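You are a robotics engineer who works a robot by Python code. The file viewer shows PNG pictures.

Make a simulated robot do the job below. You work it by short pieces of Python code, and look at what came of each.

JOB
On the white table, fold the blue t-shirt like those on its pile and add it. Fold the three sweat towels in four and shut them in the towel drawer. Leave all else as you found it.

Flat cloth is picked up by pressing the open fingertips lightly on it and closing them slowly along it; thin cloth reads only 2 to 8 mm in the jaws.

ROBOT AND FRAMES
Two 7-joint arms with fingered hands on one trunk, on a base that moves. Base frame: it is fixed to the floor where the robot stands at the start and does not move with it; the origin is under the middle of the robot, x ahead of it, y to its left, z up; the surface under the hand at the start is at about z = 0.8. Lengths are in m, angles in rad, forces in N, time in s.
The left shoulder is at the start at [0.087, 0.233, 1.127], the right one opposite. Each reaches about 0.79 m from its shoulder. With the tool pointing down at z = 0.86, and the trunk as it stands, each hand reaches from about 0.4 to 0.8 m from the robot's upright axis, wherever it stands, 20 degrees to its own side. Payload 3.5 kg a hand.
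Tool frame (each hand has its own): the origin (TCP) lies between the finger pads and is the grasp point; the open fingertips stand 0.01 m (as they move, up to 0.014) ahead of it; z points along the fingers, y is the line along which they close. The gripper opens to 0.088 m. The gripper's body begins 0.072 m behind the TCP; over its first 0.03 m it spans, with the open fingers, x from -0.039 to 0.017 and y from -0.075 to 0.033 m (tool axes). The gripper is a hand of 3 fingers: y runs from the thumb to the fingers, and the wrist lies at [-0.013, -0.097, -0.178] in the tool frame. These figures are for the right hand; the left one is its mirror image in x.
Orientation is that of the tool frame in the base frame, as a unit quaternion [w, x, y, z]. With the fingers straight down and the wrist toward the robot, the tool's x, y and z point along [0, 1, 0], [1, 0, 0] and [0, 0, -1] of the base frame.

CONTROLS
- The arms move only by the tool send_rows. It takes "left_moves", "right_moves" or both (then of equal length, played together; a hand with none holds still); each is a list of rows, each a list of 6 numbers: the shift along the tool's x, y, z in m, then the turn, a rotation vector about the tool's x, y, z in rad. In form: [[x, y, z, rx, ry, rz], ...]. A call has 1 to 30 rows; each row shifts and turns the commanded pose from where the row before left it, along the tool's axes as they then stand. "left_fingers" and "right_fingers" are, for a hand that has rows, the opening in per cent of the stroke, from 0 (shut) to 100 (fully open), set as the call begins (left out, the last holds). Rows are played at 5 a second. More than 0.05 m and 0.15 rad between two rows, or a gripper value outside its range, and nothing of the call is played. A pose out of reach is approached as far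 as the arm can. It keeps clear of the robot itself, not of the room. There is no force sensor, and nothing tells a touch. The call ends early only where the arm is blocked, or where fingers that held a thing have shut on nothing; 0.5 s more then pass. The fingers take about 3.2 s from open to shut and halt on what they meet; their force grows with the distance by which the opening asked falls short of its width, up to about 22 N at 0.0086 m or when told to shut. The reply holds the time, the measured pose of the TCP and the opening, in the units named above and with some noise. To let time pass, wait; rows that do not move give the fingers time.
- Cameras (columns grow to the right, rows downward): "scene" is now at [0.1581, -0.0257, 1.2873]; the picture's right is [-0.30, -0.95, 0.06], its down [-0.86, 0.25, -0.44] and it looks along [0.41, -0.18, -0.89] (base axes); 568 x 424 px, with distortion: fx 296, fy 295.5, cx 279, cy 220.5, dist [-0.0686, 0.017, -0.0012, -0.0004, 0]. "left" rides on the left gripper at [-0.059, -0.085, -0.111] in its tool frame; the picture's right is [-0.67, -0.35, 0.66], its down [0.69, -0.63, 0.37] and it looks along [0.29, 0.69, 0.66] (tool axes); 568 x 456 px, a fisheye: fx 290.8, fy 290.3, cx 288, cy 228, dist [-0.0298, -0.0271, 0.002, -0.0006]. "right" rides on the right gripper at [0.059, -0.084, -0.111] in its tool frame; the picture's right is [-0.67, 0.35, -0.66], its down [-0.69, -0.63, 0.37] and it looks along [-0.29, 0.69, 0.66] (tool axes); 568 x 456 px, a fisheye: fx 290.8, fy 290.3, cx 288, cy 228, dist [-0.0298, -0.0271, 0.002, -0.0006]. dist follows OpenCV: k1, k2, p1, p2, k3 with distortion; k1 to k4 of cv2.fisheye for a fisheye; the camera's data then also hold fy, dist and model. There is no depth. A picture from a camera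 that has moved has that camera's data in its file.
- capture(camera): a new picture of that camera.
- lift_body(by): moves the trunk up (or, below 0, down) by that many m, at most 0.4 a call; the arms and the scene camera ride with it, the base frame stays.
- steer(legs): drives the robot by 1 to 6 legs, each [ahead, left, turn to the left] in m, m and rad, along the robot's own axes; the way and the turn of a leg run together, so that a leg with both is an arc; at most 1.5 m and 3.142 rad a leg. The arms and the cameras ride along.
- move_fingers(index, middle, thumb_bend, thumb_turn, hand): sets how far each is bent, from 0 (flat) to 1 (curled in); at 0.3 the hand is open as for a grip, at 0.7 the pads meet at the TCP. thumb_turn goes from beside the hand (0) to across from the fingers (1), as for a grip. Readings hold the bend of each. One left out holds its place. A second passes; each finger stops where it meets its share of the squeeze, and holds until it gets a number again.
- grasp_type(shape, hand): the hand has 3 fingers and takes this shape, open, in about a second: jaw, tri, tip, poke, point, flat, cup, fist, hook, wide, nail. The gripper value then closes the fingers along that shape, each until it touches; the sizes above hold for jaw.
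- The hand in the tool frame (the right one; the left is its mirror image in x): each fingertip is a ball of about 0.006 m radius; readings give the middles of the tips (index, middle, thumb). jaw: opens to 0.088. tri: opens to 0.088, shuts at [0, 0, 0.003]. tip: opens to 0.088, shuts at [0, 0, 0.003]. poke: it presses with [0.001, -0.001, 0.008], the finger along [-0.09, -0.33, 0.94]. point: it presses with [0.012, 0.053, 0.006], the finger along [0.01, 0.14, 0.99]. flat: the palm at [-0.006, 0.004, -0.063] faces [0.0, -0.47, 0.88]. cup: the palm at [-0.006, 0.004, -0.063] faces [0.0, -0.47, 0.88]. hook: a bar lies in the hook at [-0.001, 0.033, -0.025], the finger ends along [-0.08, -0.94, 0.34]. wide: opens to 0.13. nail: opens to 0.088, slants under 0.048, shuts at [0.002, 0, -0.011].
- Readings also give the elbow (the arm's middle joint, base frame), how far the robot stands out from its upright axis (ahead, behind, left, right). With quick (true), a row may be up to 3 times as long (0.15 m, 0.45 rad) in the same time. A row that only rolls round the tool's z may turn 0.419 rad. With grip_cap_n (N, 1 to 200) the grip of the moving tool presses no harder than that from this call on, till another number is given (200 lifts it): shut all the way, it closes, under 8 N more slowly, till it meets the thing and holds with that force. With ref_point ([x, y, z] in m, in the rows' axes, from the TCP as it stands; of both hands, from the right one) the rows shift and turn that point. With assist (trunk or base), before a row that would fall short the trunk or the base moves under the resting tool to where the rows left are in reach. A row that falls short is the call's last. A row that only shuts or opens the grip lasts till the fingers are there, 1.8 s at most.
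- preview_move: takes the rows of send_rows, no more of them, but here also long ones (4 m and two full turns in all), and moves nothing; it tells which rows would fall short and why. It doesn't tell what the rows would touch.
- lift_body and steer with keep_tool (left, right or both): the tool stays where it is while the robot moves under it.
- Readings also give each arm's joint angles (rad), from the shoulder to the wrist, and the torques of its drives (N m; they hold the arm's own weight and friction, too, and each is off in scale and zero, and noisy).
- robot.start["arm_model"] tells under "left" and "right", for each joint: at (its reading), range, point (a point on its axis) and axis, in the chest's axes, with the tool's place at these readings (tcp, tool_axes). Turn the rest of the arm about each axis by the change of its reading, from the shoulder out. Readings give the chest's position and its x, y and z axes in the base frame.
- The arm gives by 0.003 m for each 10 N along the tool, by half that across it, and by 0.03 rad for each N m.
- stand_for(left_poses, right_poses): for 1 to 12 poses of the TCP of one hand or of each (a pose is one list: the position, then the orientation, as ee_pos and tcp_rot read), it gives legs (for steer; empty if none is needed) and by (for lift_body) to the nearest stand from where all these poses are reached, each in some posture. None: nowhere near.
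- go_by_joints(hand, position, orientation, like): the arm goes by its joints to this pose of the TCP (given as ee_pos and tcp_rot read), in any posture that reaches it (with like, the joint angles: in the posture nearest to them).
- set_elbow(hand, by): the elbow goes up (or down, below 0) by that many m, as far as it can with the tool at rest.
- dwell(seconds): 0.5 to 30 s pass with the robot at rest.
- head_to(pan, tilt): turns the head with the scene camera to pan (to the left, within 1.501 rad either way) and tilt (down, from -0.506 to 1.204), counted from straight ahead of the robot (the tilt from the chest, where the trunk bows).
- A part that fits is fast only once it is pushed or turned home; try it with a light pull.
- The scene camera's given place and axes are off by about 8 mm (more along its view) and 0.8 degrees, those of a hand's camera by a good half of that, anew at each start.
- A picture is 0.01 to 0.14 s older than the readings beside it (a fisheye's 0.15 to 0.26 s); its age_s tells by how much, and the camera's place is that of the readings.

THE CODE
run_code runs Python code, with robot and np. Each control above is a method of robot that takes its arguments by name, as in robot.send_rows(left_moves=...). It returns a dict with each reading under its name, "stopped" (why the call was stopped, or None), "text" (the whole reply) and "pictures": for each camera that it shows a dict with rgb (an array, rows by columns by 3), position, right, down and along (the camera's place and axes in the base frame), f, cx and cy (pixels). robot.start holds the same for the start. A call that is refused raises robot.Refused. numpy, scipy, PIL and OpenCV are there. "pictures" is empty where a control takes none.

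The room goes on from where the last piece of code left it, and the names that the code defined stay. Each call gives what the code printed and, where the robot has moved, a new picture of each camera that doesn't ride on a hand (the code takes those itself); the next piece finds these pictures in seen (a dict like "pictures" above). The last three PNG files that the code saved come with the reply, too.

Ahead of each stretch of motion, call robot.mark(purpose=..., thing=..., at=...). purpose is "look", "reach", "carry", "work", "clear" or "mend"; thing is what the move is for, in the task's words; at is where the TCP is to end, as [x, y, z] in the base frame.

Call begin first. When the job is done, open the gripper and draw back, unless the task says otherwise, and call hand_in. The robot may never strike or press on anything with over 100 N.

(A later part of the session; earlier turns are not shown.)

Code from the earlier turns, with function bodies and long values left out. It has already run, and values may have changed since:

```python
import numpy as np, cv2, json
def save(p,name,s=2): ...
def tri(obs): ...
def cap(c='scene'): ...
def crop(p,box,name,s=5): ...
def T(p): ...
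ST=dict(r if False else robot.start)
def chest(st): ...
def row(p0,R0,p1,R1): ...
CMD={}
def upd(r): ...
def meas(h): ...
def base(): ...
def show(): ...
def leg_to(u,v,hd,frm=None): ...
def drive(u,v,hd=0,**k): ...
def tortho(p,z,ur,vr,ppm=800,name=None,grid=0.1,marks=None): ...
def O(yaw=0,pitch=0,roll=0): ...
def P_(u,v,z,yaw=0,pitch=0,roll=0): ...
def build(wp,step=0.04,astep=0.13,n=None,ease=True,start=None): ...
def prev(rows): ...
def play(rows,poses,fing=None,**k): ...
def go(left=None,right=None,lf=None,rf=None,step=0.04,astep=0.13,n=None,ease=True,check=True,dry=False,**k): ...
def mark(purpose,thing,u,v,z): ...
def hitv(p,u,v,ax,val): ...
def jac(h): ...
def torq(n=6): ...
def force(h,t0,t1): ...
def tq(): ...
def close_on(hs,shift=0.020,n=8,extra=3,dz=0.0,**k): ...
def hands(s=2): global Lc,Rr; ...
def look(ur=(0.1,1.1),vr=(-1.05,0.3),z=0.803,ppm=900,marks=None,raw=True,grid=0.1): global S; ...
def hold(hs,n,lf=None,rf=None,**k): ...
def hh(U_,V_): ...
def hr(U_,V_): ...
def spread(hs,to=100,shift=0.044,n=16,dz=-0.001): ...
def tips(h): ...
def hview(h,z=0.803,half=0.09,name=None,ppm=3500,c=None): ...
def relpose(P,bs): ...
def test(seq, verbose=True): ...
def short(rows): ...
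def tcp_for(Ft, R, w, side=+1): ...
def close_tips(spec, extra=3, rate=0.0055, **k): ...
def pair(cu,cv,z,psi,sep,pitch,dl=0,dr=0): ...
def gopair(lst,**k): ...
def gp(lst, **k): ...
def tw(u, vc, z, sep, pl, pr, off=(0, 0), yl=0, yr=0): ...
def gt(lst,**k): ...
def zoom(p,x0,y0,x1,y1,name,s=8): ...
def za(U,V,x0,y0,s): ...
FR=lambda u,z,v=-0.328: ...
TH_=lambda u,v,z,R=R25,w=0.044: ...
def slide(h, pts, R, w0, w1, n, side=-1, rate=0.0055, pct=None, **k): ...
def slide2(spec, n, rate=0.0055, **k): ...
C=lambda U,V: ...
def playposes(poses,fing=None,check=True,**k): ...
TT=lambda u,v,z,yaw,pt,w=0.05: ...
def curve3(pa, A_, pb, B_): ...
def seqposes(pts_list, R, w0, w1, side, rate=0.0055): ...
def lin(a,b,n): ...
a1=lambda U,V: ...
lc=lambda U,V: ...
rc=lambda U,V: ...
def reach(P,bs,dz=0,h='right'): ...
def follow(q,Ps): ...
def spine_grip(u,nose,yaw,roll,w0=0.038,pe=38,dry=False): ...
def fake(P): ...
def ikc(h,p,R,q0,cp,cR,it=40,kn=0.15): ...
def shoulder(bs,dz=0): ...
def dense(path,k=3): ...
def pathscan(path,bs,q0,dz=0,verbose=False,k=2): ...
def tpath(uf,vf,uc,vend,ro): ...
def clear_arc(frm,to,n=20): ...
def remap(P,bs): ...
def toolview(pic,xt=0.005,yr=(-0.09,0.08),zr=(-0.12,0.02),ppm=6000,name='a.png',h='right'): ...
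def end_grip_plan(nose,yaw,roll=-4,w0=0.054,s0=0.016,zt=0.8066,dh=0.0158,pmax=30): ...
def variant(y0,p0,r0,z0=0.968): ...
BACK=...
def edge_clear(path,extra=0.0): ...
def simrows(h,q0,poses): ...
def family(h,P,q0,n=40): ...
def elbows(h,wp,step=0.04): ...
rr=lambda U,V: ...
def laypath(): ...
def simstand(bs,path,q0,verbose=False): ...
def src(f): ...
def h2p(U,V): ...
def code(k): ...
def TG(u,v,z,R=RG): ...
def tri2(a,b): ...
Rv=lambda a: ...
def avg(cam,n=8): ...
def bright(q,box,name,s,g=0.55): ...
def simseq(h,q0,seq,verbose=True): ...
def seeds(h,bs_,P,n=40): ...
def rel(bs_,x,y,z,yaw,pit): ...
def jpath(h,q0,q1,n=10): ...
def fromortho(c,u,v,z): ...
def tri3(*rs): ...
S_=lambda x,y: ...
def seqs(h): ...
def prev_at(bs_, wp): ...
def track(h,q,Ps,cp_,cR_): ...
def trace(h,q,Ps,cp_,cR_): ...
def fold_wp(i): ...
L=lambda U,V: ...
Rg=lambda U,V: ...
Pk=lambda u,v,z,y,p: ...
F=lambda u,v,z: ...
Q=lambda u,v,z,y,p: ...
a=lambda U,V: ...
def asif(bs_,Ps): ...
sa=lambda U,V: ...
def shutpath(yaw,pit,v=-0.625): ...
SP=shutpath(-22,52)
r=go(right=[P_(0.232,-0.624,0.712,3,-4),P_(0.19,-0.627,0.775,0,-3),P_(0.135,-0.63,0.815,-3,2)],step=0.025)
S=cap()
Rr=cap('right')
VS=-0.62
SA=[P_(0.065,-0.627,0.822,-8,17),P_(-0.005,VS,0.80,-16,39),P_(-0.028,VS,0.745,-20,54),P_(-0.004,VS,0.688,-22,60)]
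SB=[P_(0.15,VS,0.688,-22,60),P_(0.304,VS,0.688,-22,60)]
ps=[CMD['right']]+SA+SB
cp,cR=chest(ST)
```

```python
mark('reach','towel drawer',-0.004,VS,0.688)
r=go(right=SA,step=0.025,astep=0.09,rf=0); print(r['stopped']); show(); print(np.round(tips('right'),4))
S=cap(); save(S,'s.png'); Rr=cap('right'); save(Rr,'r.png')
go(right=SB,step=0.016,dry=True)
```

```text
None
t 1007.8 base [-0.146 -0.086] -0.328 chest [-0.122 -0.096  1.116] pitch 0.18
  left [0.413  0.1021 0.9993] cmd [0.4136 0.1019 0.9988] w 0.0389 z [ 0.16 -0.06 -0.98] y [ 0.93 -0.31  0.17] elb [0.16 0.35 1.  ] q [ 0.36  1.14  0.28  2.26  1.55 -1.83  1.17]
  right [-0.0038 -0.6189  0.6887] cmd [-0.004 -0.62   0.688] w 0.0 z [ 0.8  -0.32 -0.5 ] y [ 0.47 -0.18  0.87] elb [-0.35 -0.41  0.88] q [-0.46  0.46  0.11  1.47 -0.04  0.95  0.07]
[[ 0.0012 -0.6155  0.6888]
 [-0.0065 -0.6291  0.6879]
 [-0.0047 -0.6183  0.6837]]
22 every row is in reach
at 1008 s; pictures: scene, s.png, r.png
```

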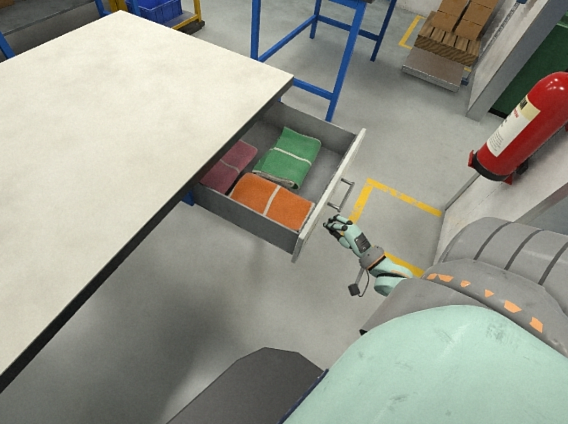

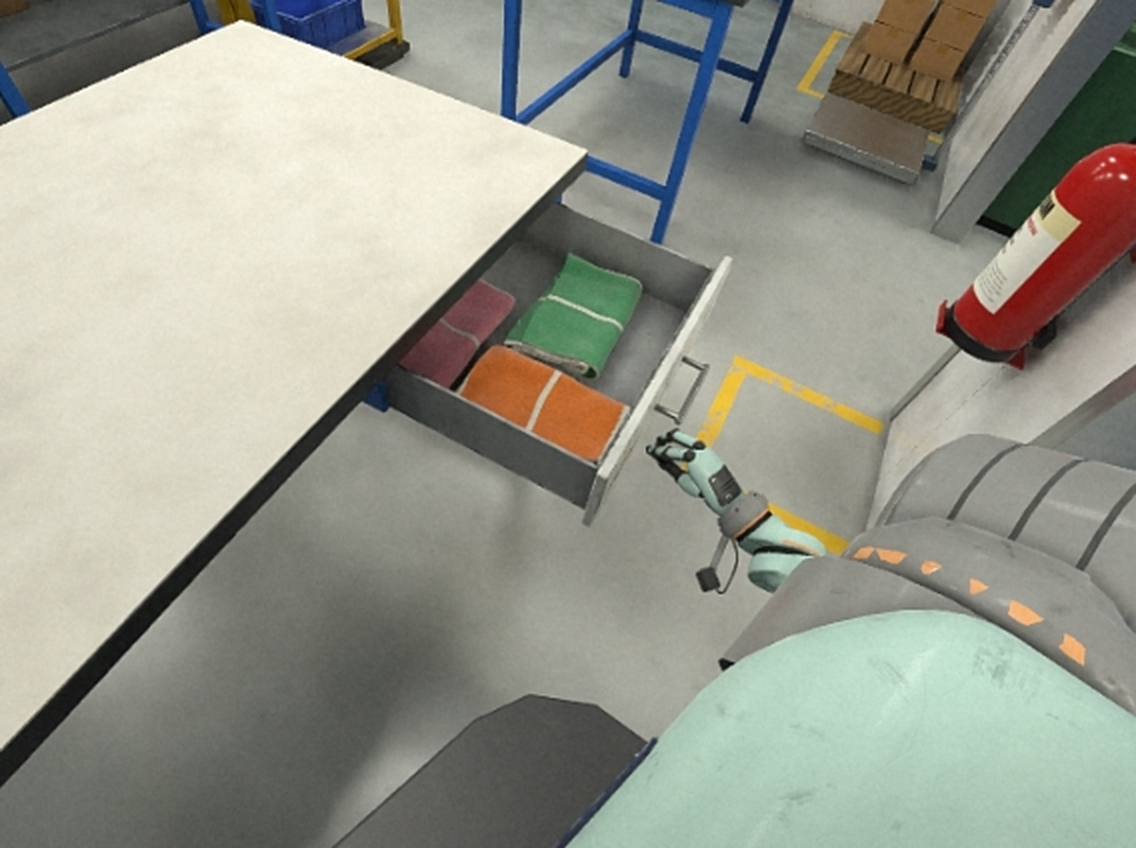

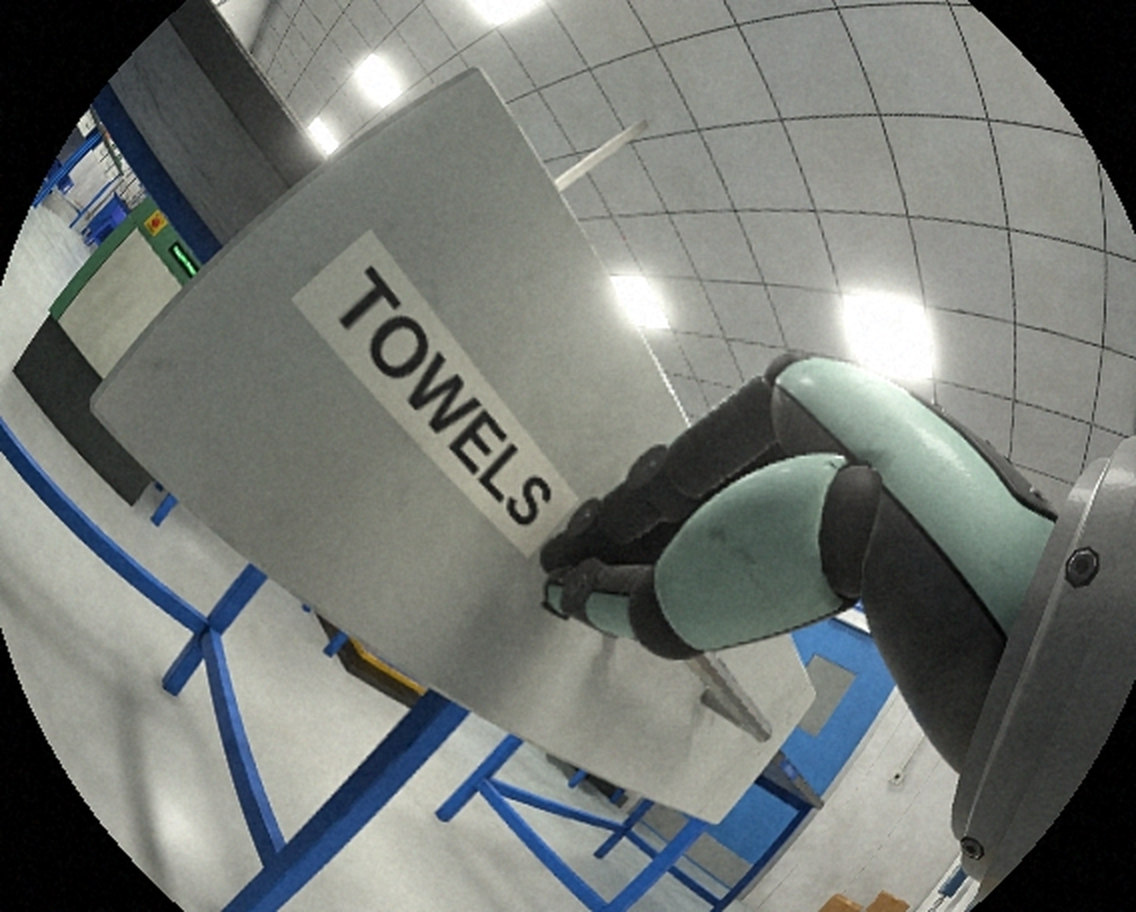

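```python
X=tri([(S,*h2p(587,526)),(Rr,*h2p(92,410))]); print('panel lower left corner',T(X[0]).round(4),np.round(X[1],4))
mark('work','towel drawer',0.304,VS,0.688)
r=go(right=[P_(0.15,VS,0.688,-22,60),P_(0.300,VS,0.688,-22,60)],step=0.016); print(r['stopped']); show(); print(np.round(tips('right'),4))
t0=tq()
S=cap(); save(S,'s.png'); Rr=cap('right'); save(Rr,'r.png')
```

```text
panel lower left corner [ 0.0277 -0.51    0.6336] [0.0003 0.0003]
None
t 1012.4 base [-0.146 -0.086] -0.328 chest [-0.121 -0.096  1.116] pitch 0.181
  left [0.4132 0.1017 0.9993] cmd [0.4136 0.1019 0.9988] w 0.0389 z [ 0.16 -0.06 -0.98] y [ 0.93 -0.31  0.17] elb [0.16 0.35 1.  ] q [ 0.36  1.14  0.28  2.26  1.55 -1.83  1.18]
  right [ 0.2994 -0.619   0.6887] cmd [ 0.3   -0.62   0.688] w 0.0 z [ 0.8  -0.32 -0.5 ] y [ 0.47 -0.18  0.87] elb [-0.12 -0.44  0.83] q [ 0.3   0.29  0.07  1.06  0.    0.58 -0.02]
[[ 0.3025 -0.6142  0.6846]
 [ 0.2976 -0.6297  0.6882]
 [ 0.2954 -0.6212  0.6808]]
at 1012 s; pictures: scene, s.png, r.png
```

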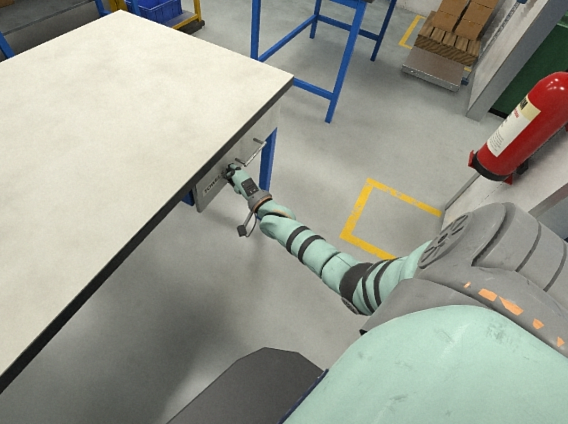

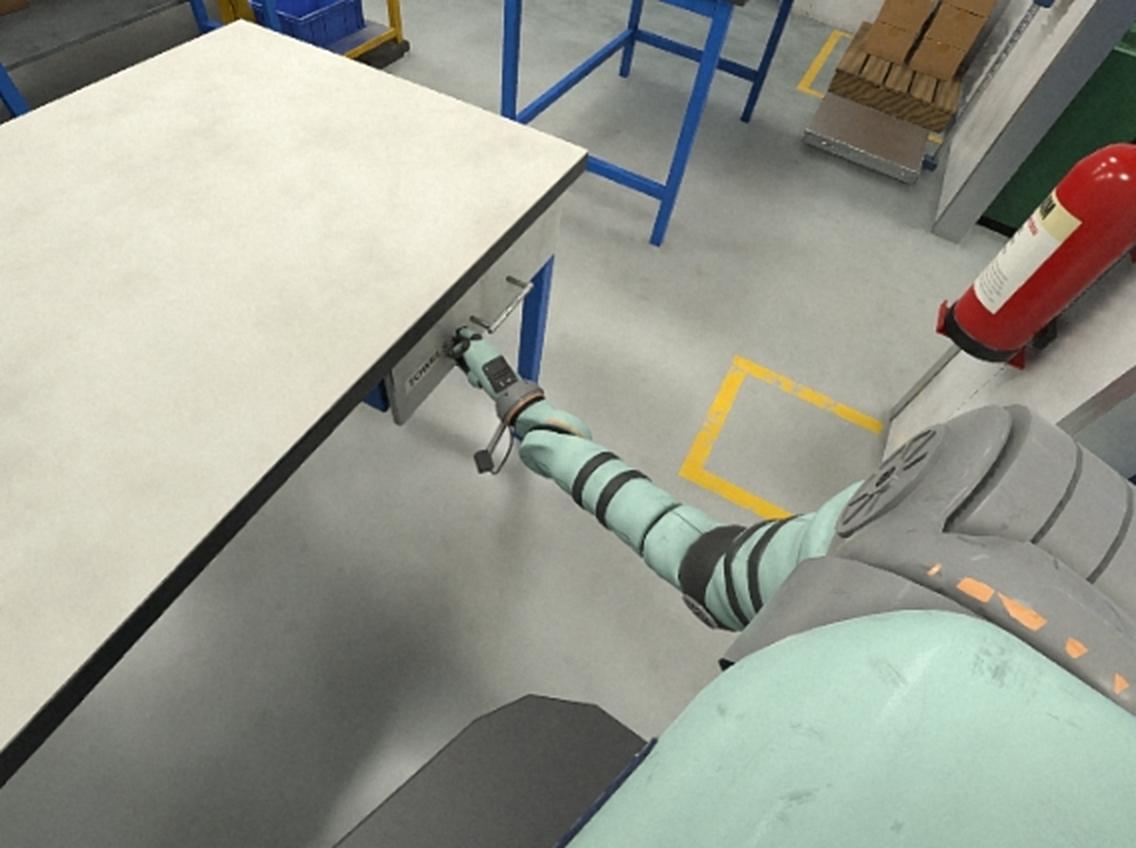

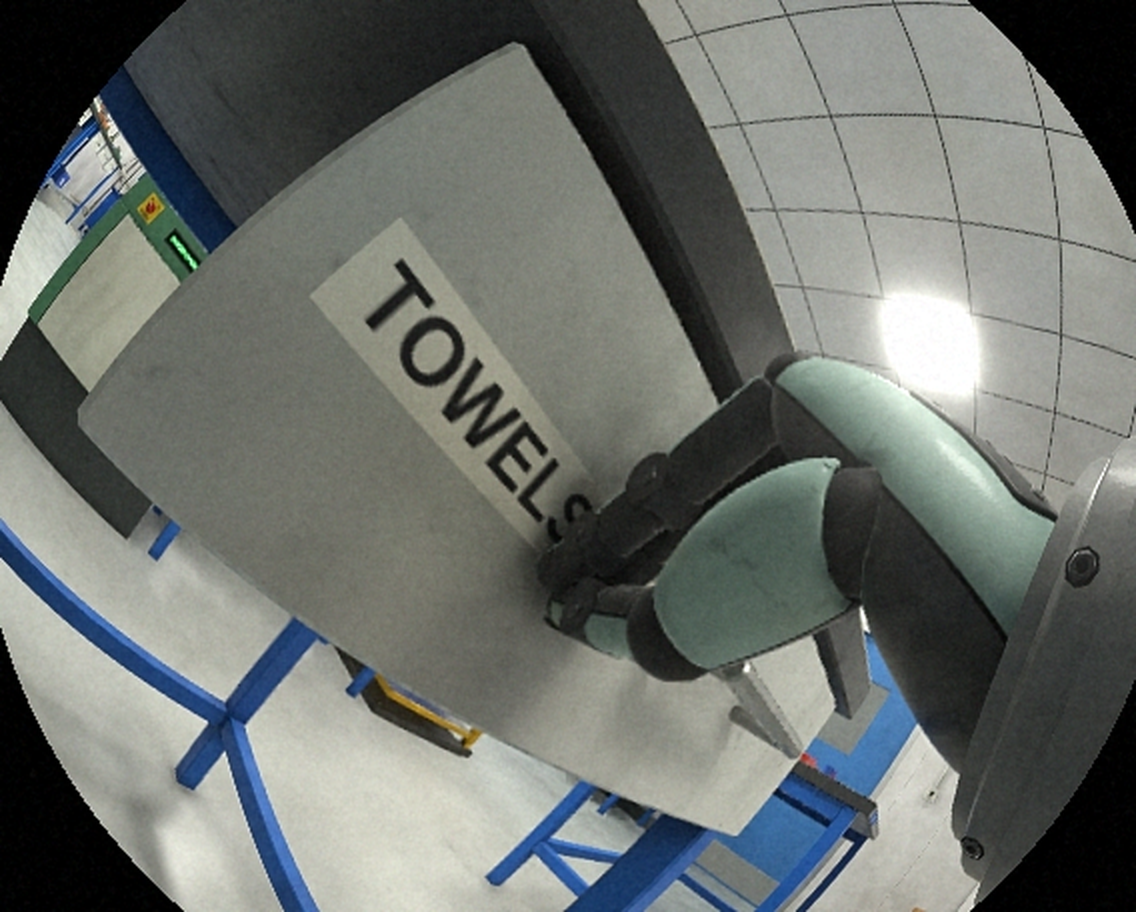

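```python
def panel():
    global S,Rr
    Rr=cap('right'); return Rr
X=tri([(S,*h2p(400,425)),(Rr,*h2p(80,420))]); print('corner',T(X[0]).round(4),np.round(X[1],4))
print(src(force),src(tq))
for u in (0.306,0.310,0.313):
    r=go(right=[P_(u,VS,0.688,-22,60)],n=2,ease=False)
    f_=force('right',t0,tq()); print(u,T(meas('right')[0]).round(4),np.round(tips('right')[:,0] if hasattr(tips('right'),'shape') else np.array(tips('right'))[:,0],4),np.round(f_,1),r['stopped'])
    if np.linalg.norm(f_)>8 or r['stopped']: break
S=cap(); crop(S,(170,90,310,230),'c1.png',7); Rr=cap('right'); save(Rr,'r.png')
```

```text
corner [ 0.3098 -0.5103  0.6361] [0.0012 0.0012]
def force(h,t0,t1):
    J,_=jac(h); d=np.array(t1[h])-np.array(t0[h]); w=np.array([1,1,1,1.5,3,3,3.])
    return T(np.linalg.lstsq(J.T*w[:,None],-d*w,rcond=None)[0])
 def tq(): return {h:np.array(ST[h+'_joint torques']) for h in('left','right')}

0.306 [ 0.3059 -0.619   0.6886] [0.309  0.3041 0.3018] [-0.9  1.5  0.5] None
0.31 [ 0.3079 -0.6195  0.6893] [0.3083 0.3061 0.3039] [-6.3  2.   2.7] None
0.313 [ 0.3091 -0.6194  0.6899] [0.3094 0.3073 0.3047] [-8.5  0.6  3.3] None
at 1015 s; pictures: scene, c1.png, r.png
```

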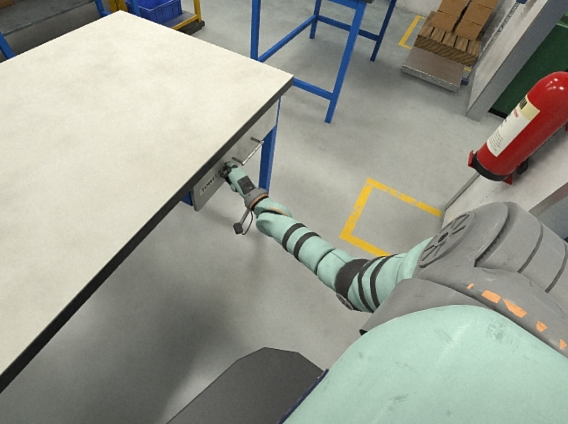

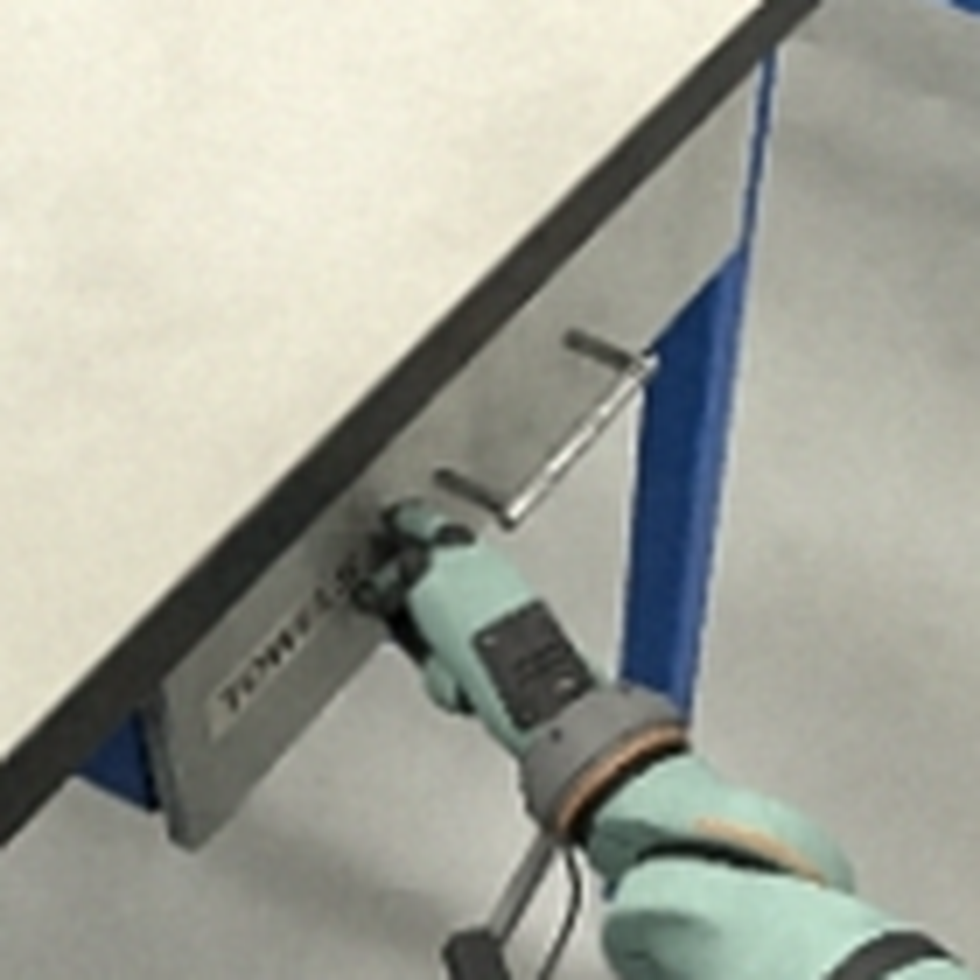

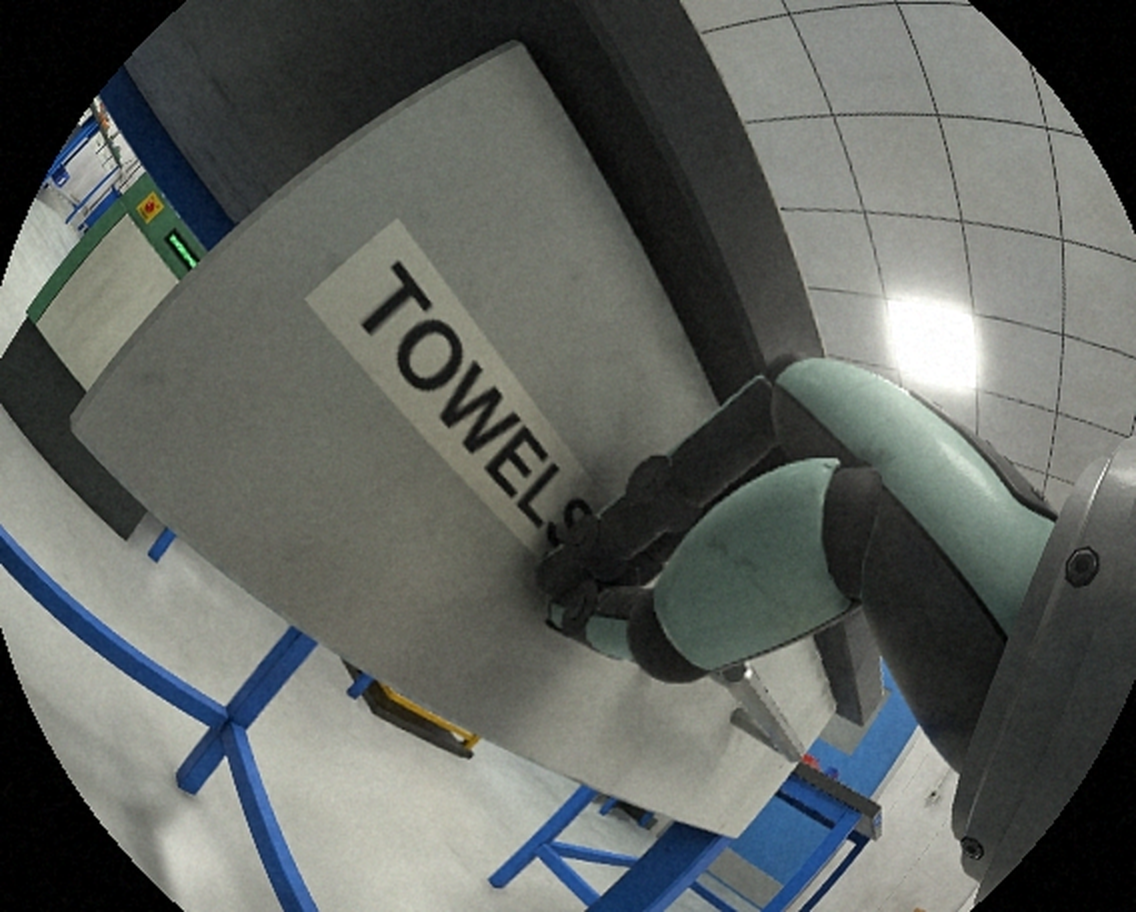

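```python
mark('clear','towel drawer',0.12,-0.54,0.78)
Rw=[P_(0.25,VS+0.01,0.69,-22,60),P_(0.12,-0.55,0.77,-20,50)]
Lw=[P_(0.39,0.108,1.003,-18,10),P_(0.33,0.125,1.01,-18,12)]
if go(left=Lw,right=Rw,step=0.018,dry=True):
    r=go(left=Lw,right=Rw,step=0.018,lf=100,rf=100); print(r['stopped'])
S1=cap(); crop(S1,(170,90,310,230),'c1.png',7)
r=upd(robot.head_to(pan=0.25,tilt=0.8)); show()
S=cap(); save(S,'s.png'); Lc=cap('left'); save(Lc,'l.png')
Rr=cap('right')
```

```text
15 every row is in reach
None
t 1020.6 base [-0.146 -0.086] -0.328 chest [-0.122 -0.095  1.116] pitch 0.179
  left [0.3298 0.1253 1.01  ] cmd [0.33  0.125 1.01 ] w 0.088 z [ 0.2  -0.07 -0.98] y [ 0.93 -0.3   0.21] elb [0.05 0.42 1.13] q [-0.6   1.51  0.96  2.51  1.47 -1.25  1.26]
  right [ 0.1203 -0.5493  0.7704] cmd [ 0.12 -0.55  0.77] w 0.0808 z [ 0.72 -0.26 -0.64] y [ 0.6  -0.22  0.77] elb [-0.33 -0.38  0.86] q [-0.4   0.35  0.09  2.04  0.06  0.05  0.29]
at 1022 s; pictures: scene, c1.png, s.png, l.png
```

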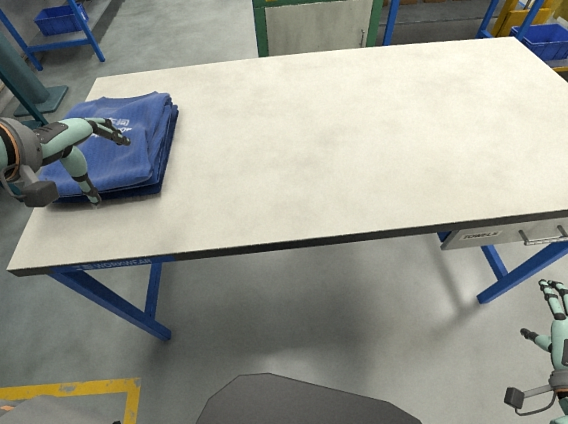

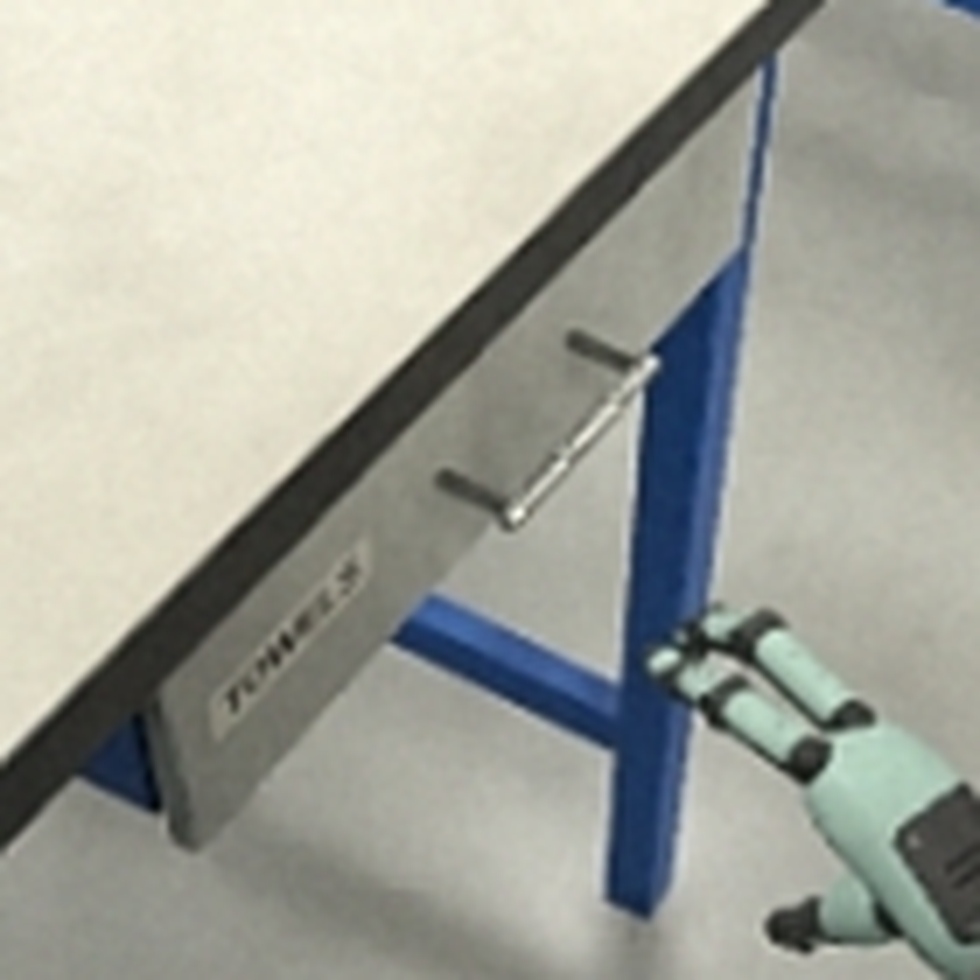

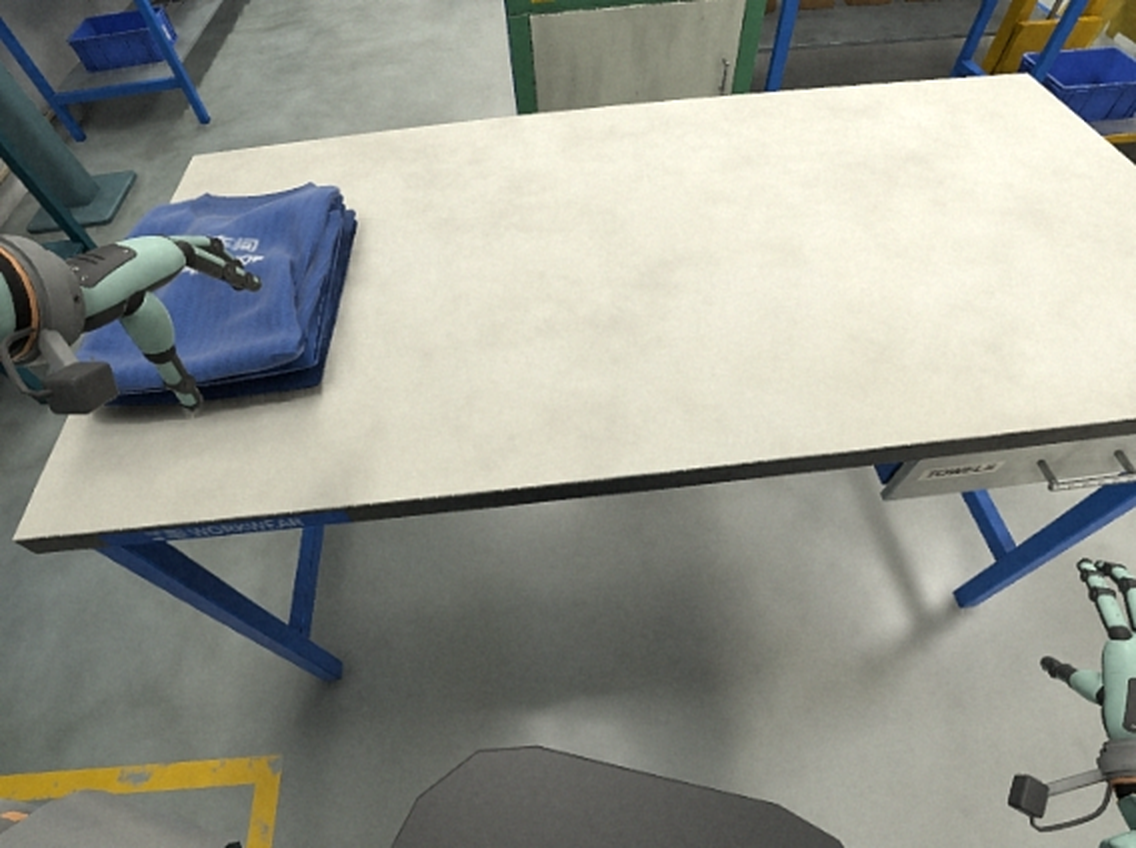

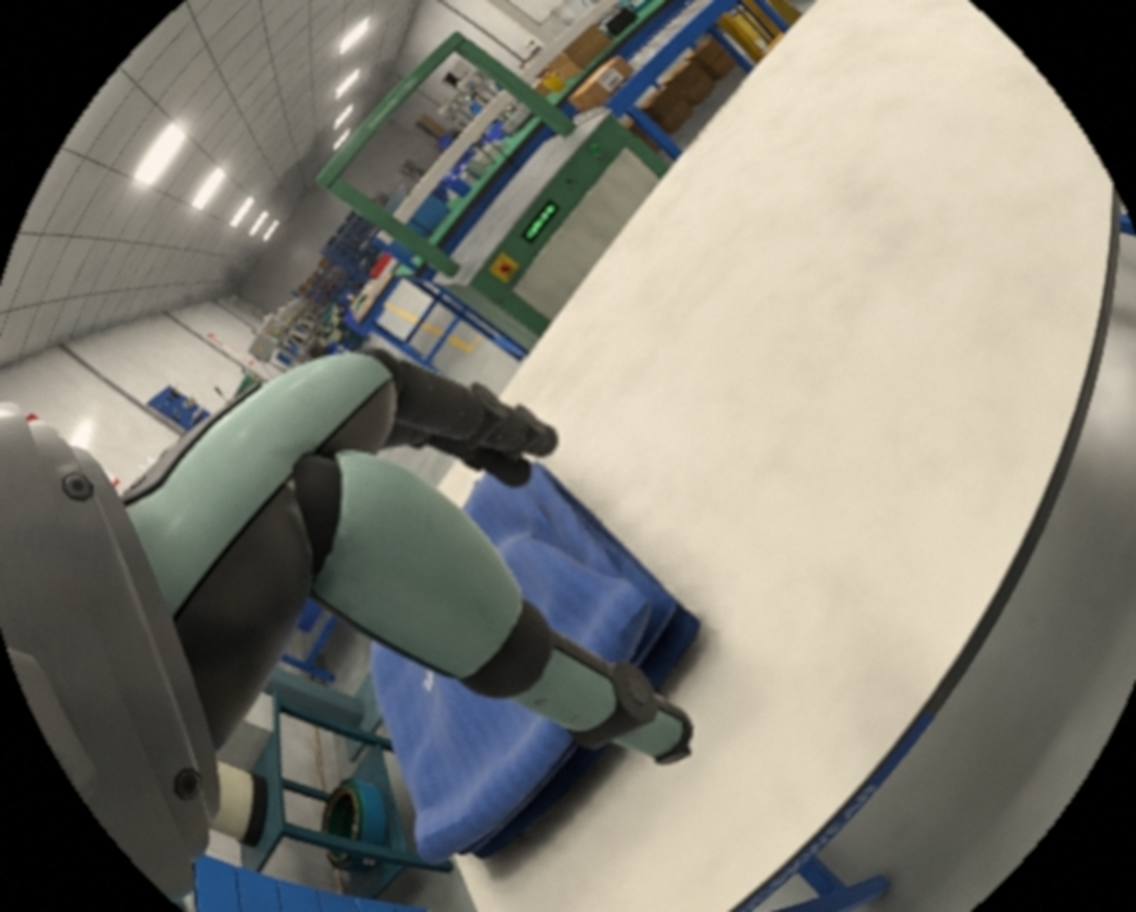

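Request:
hand_in()

```text
Handed in.
```

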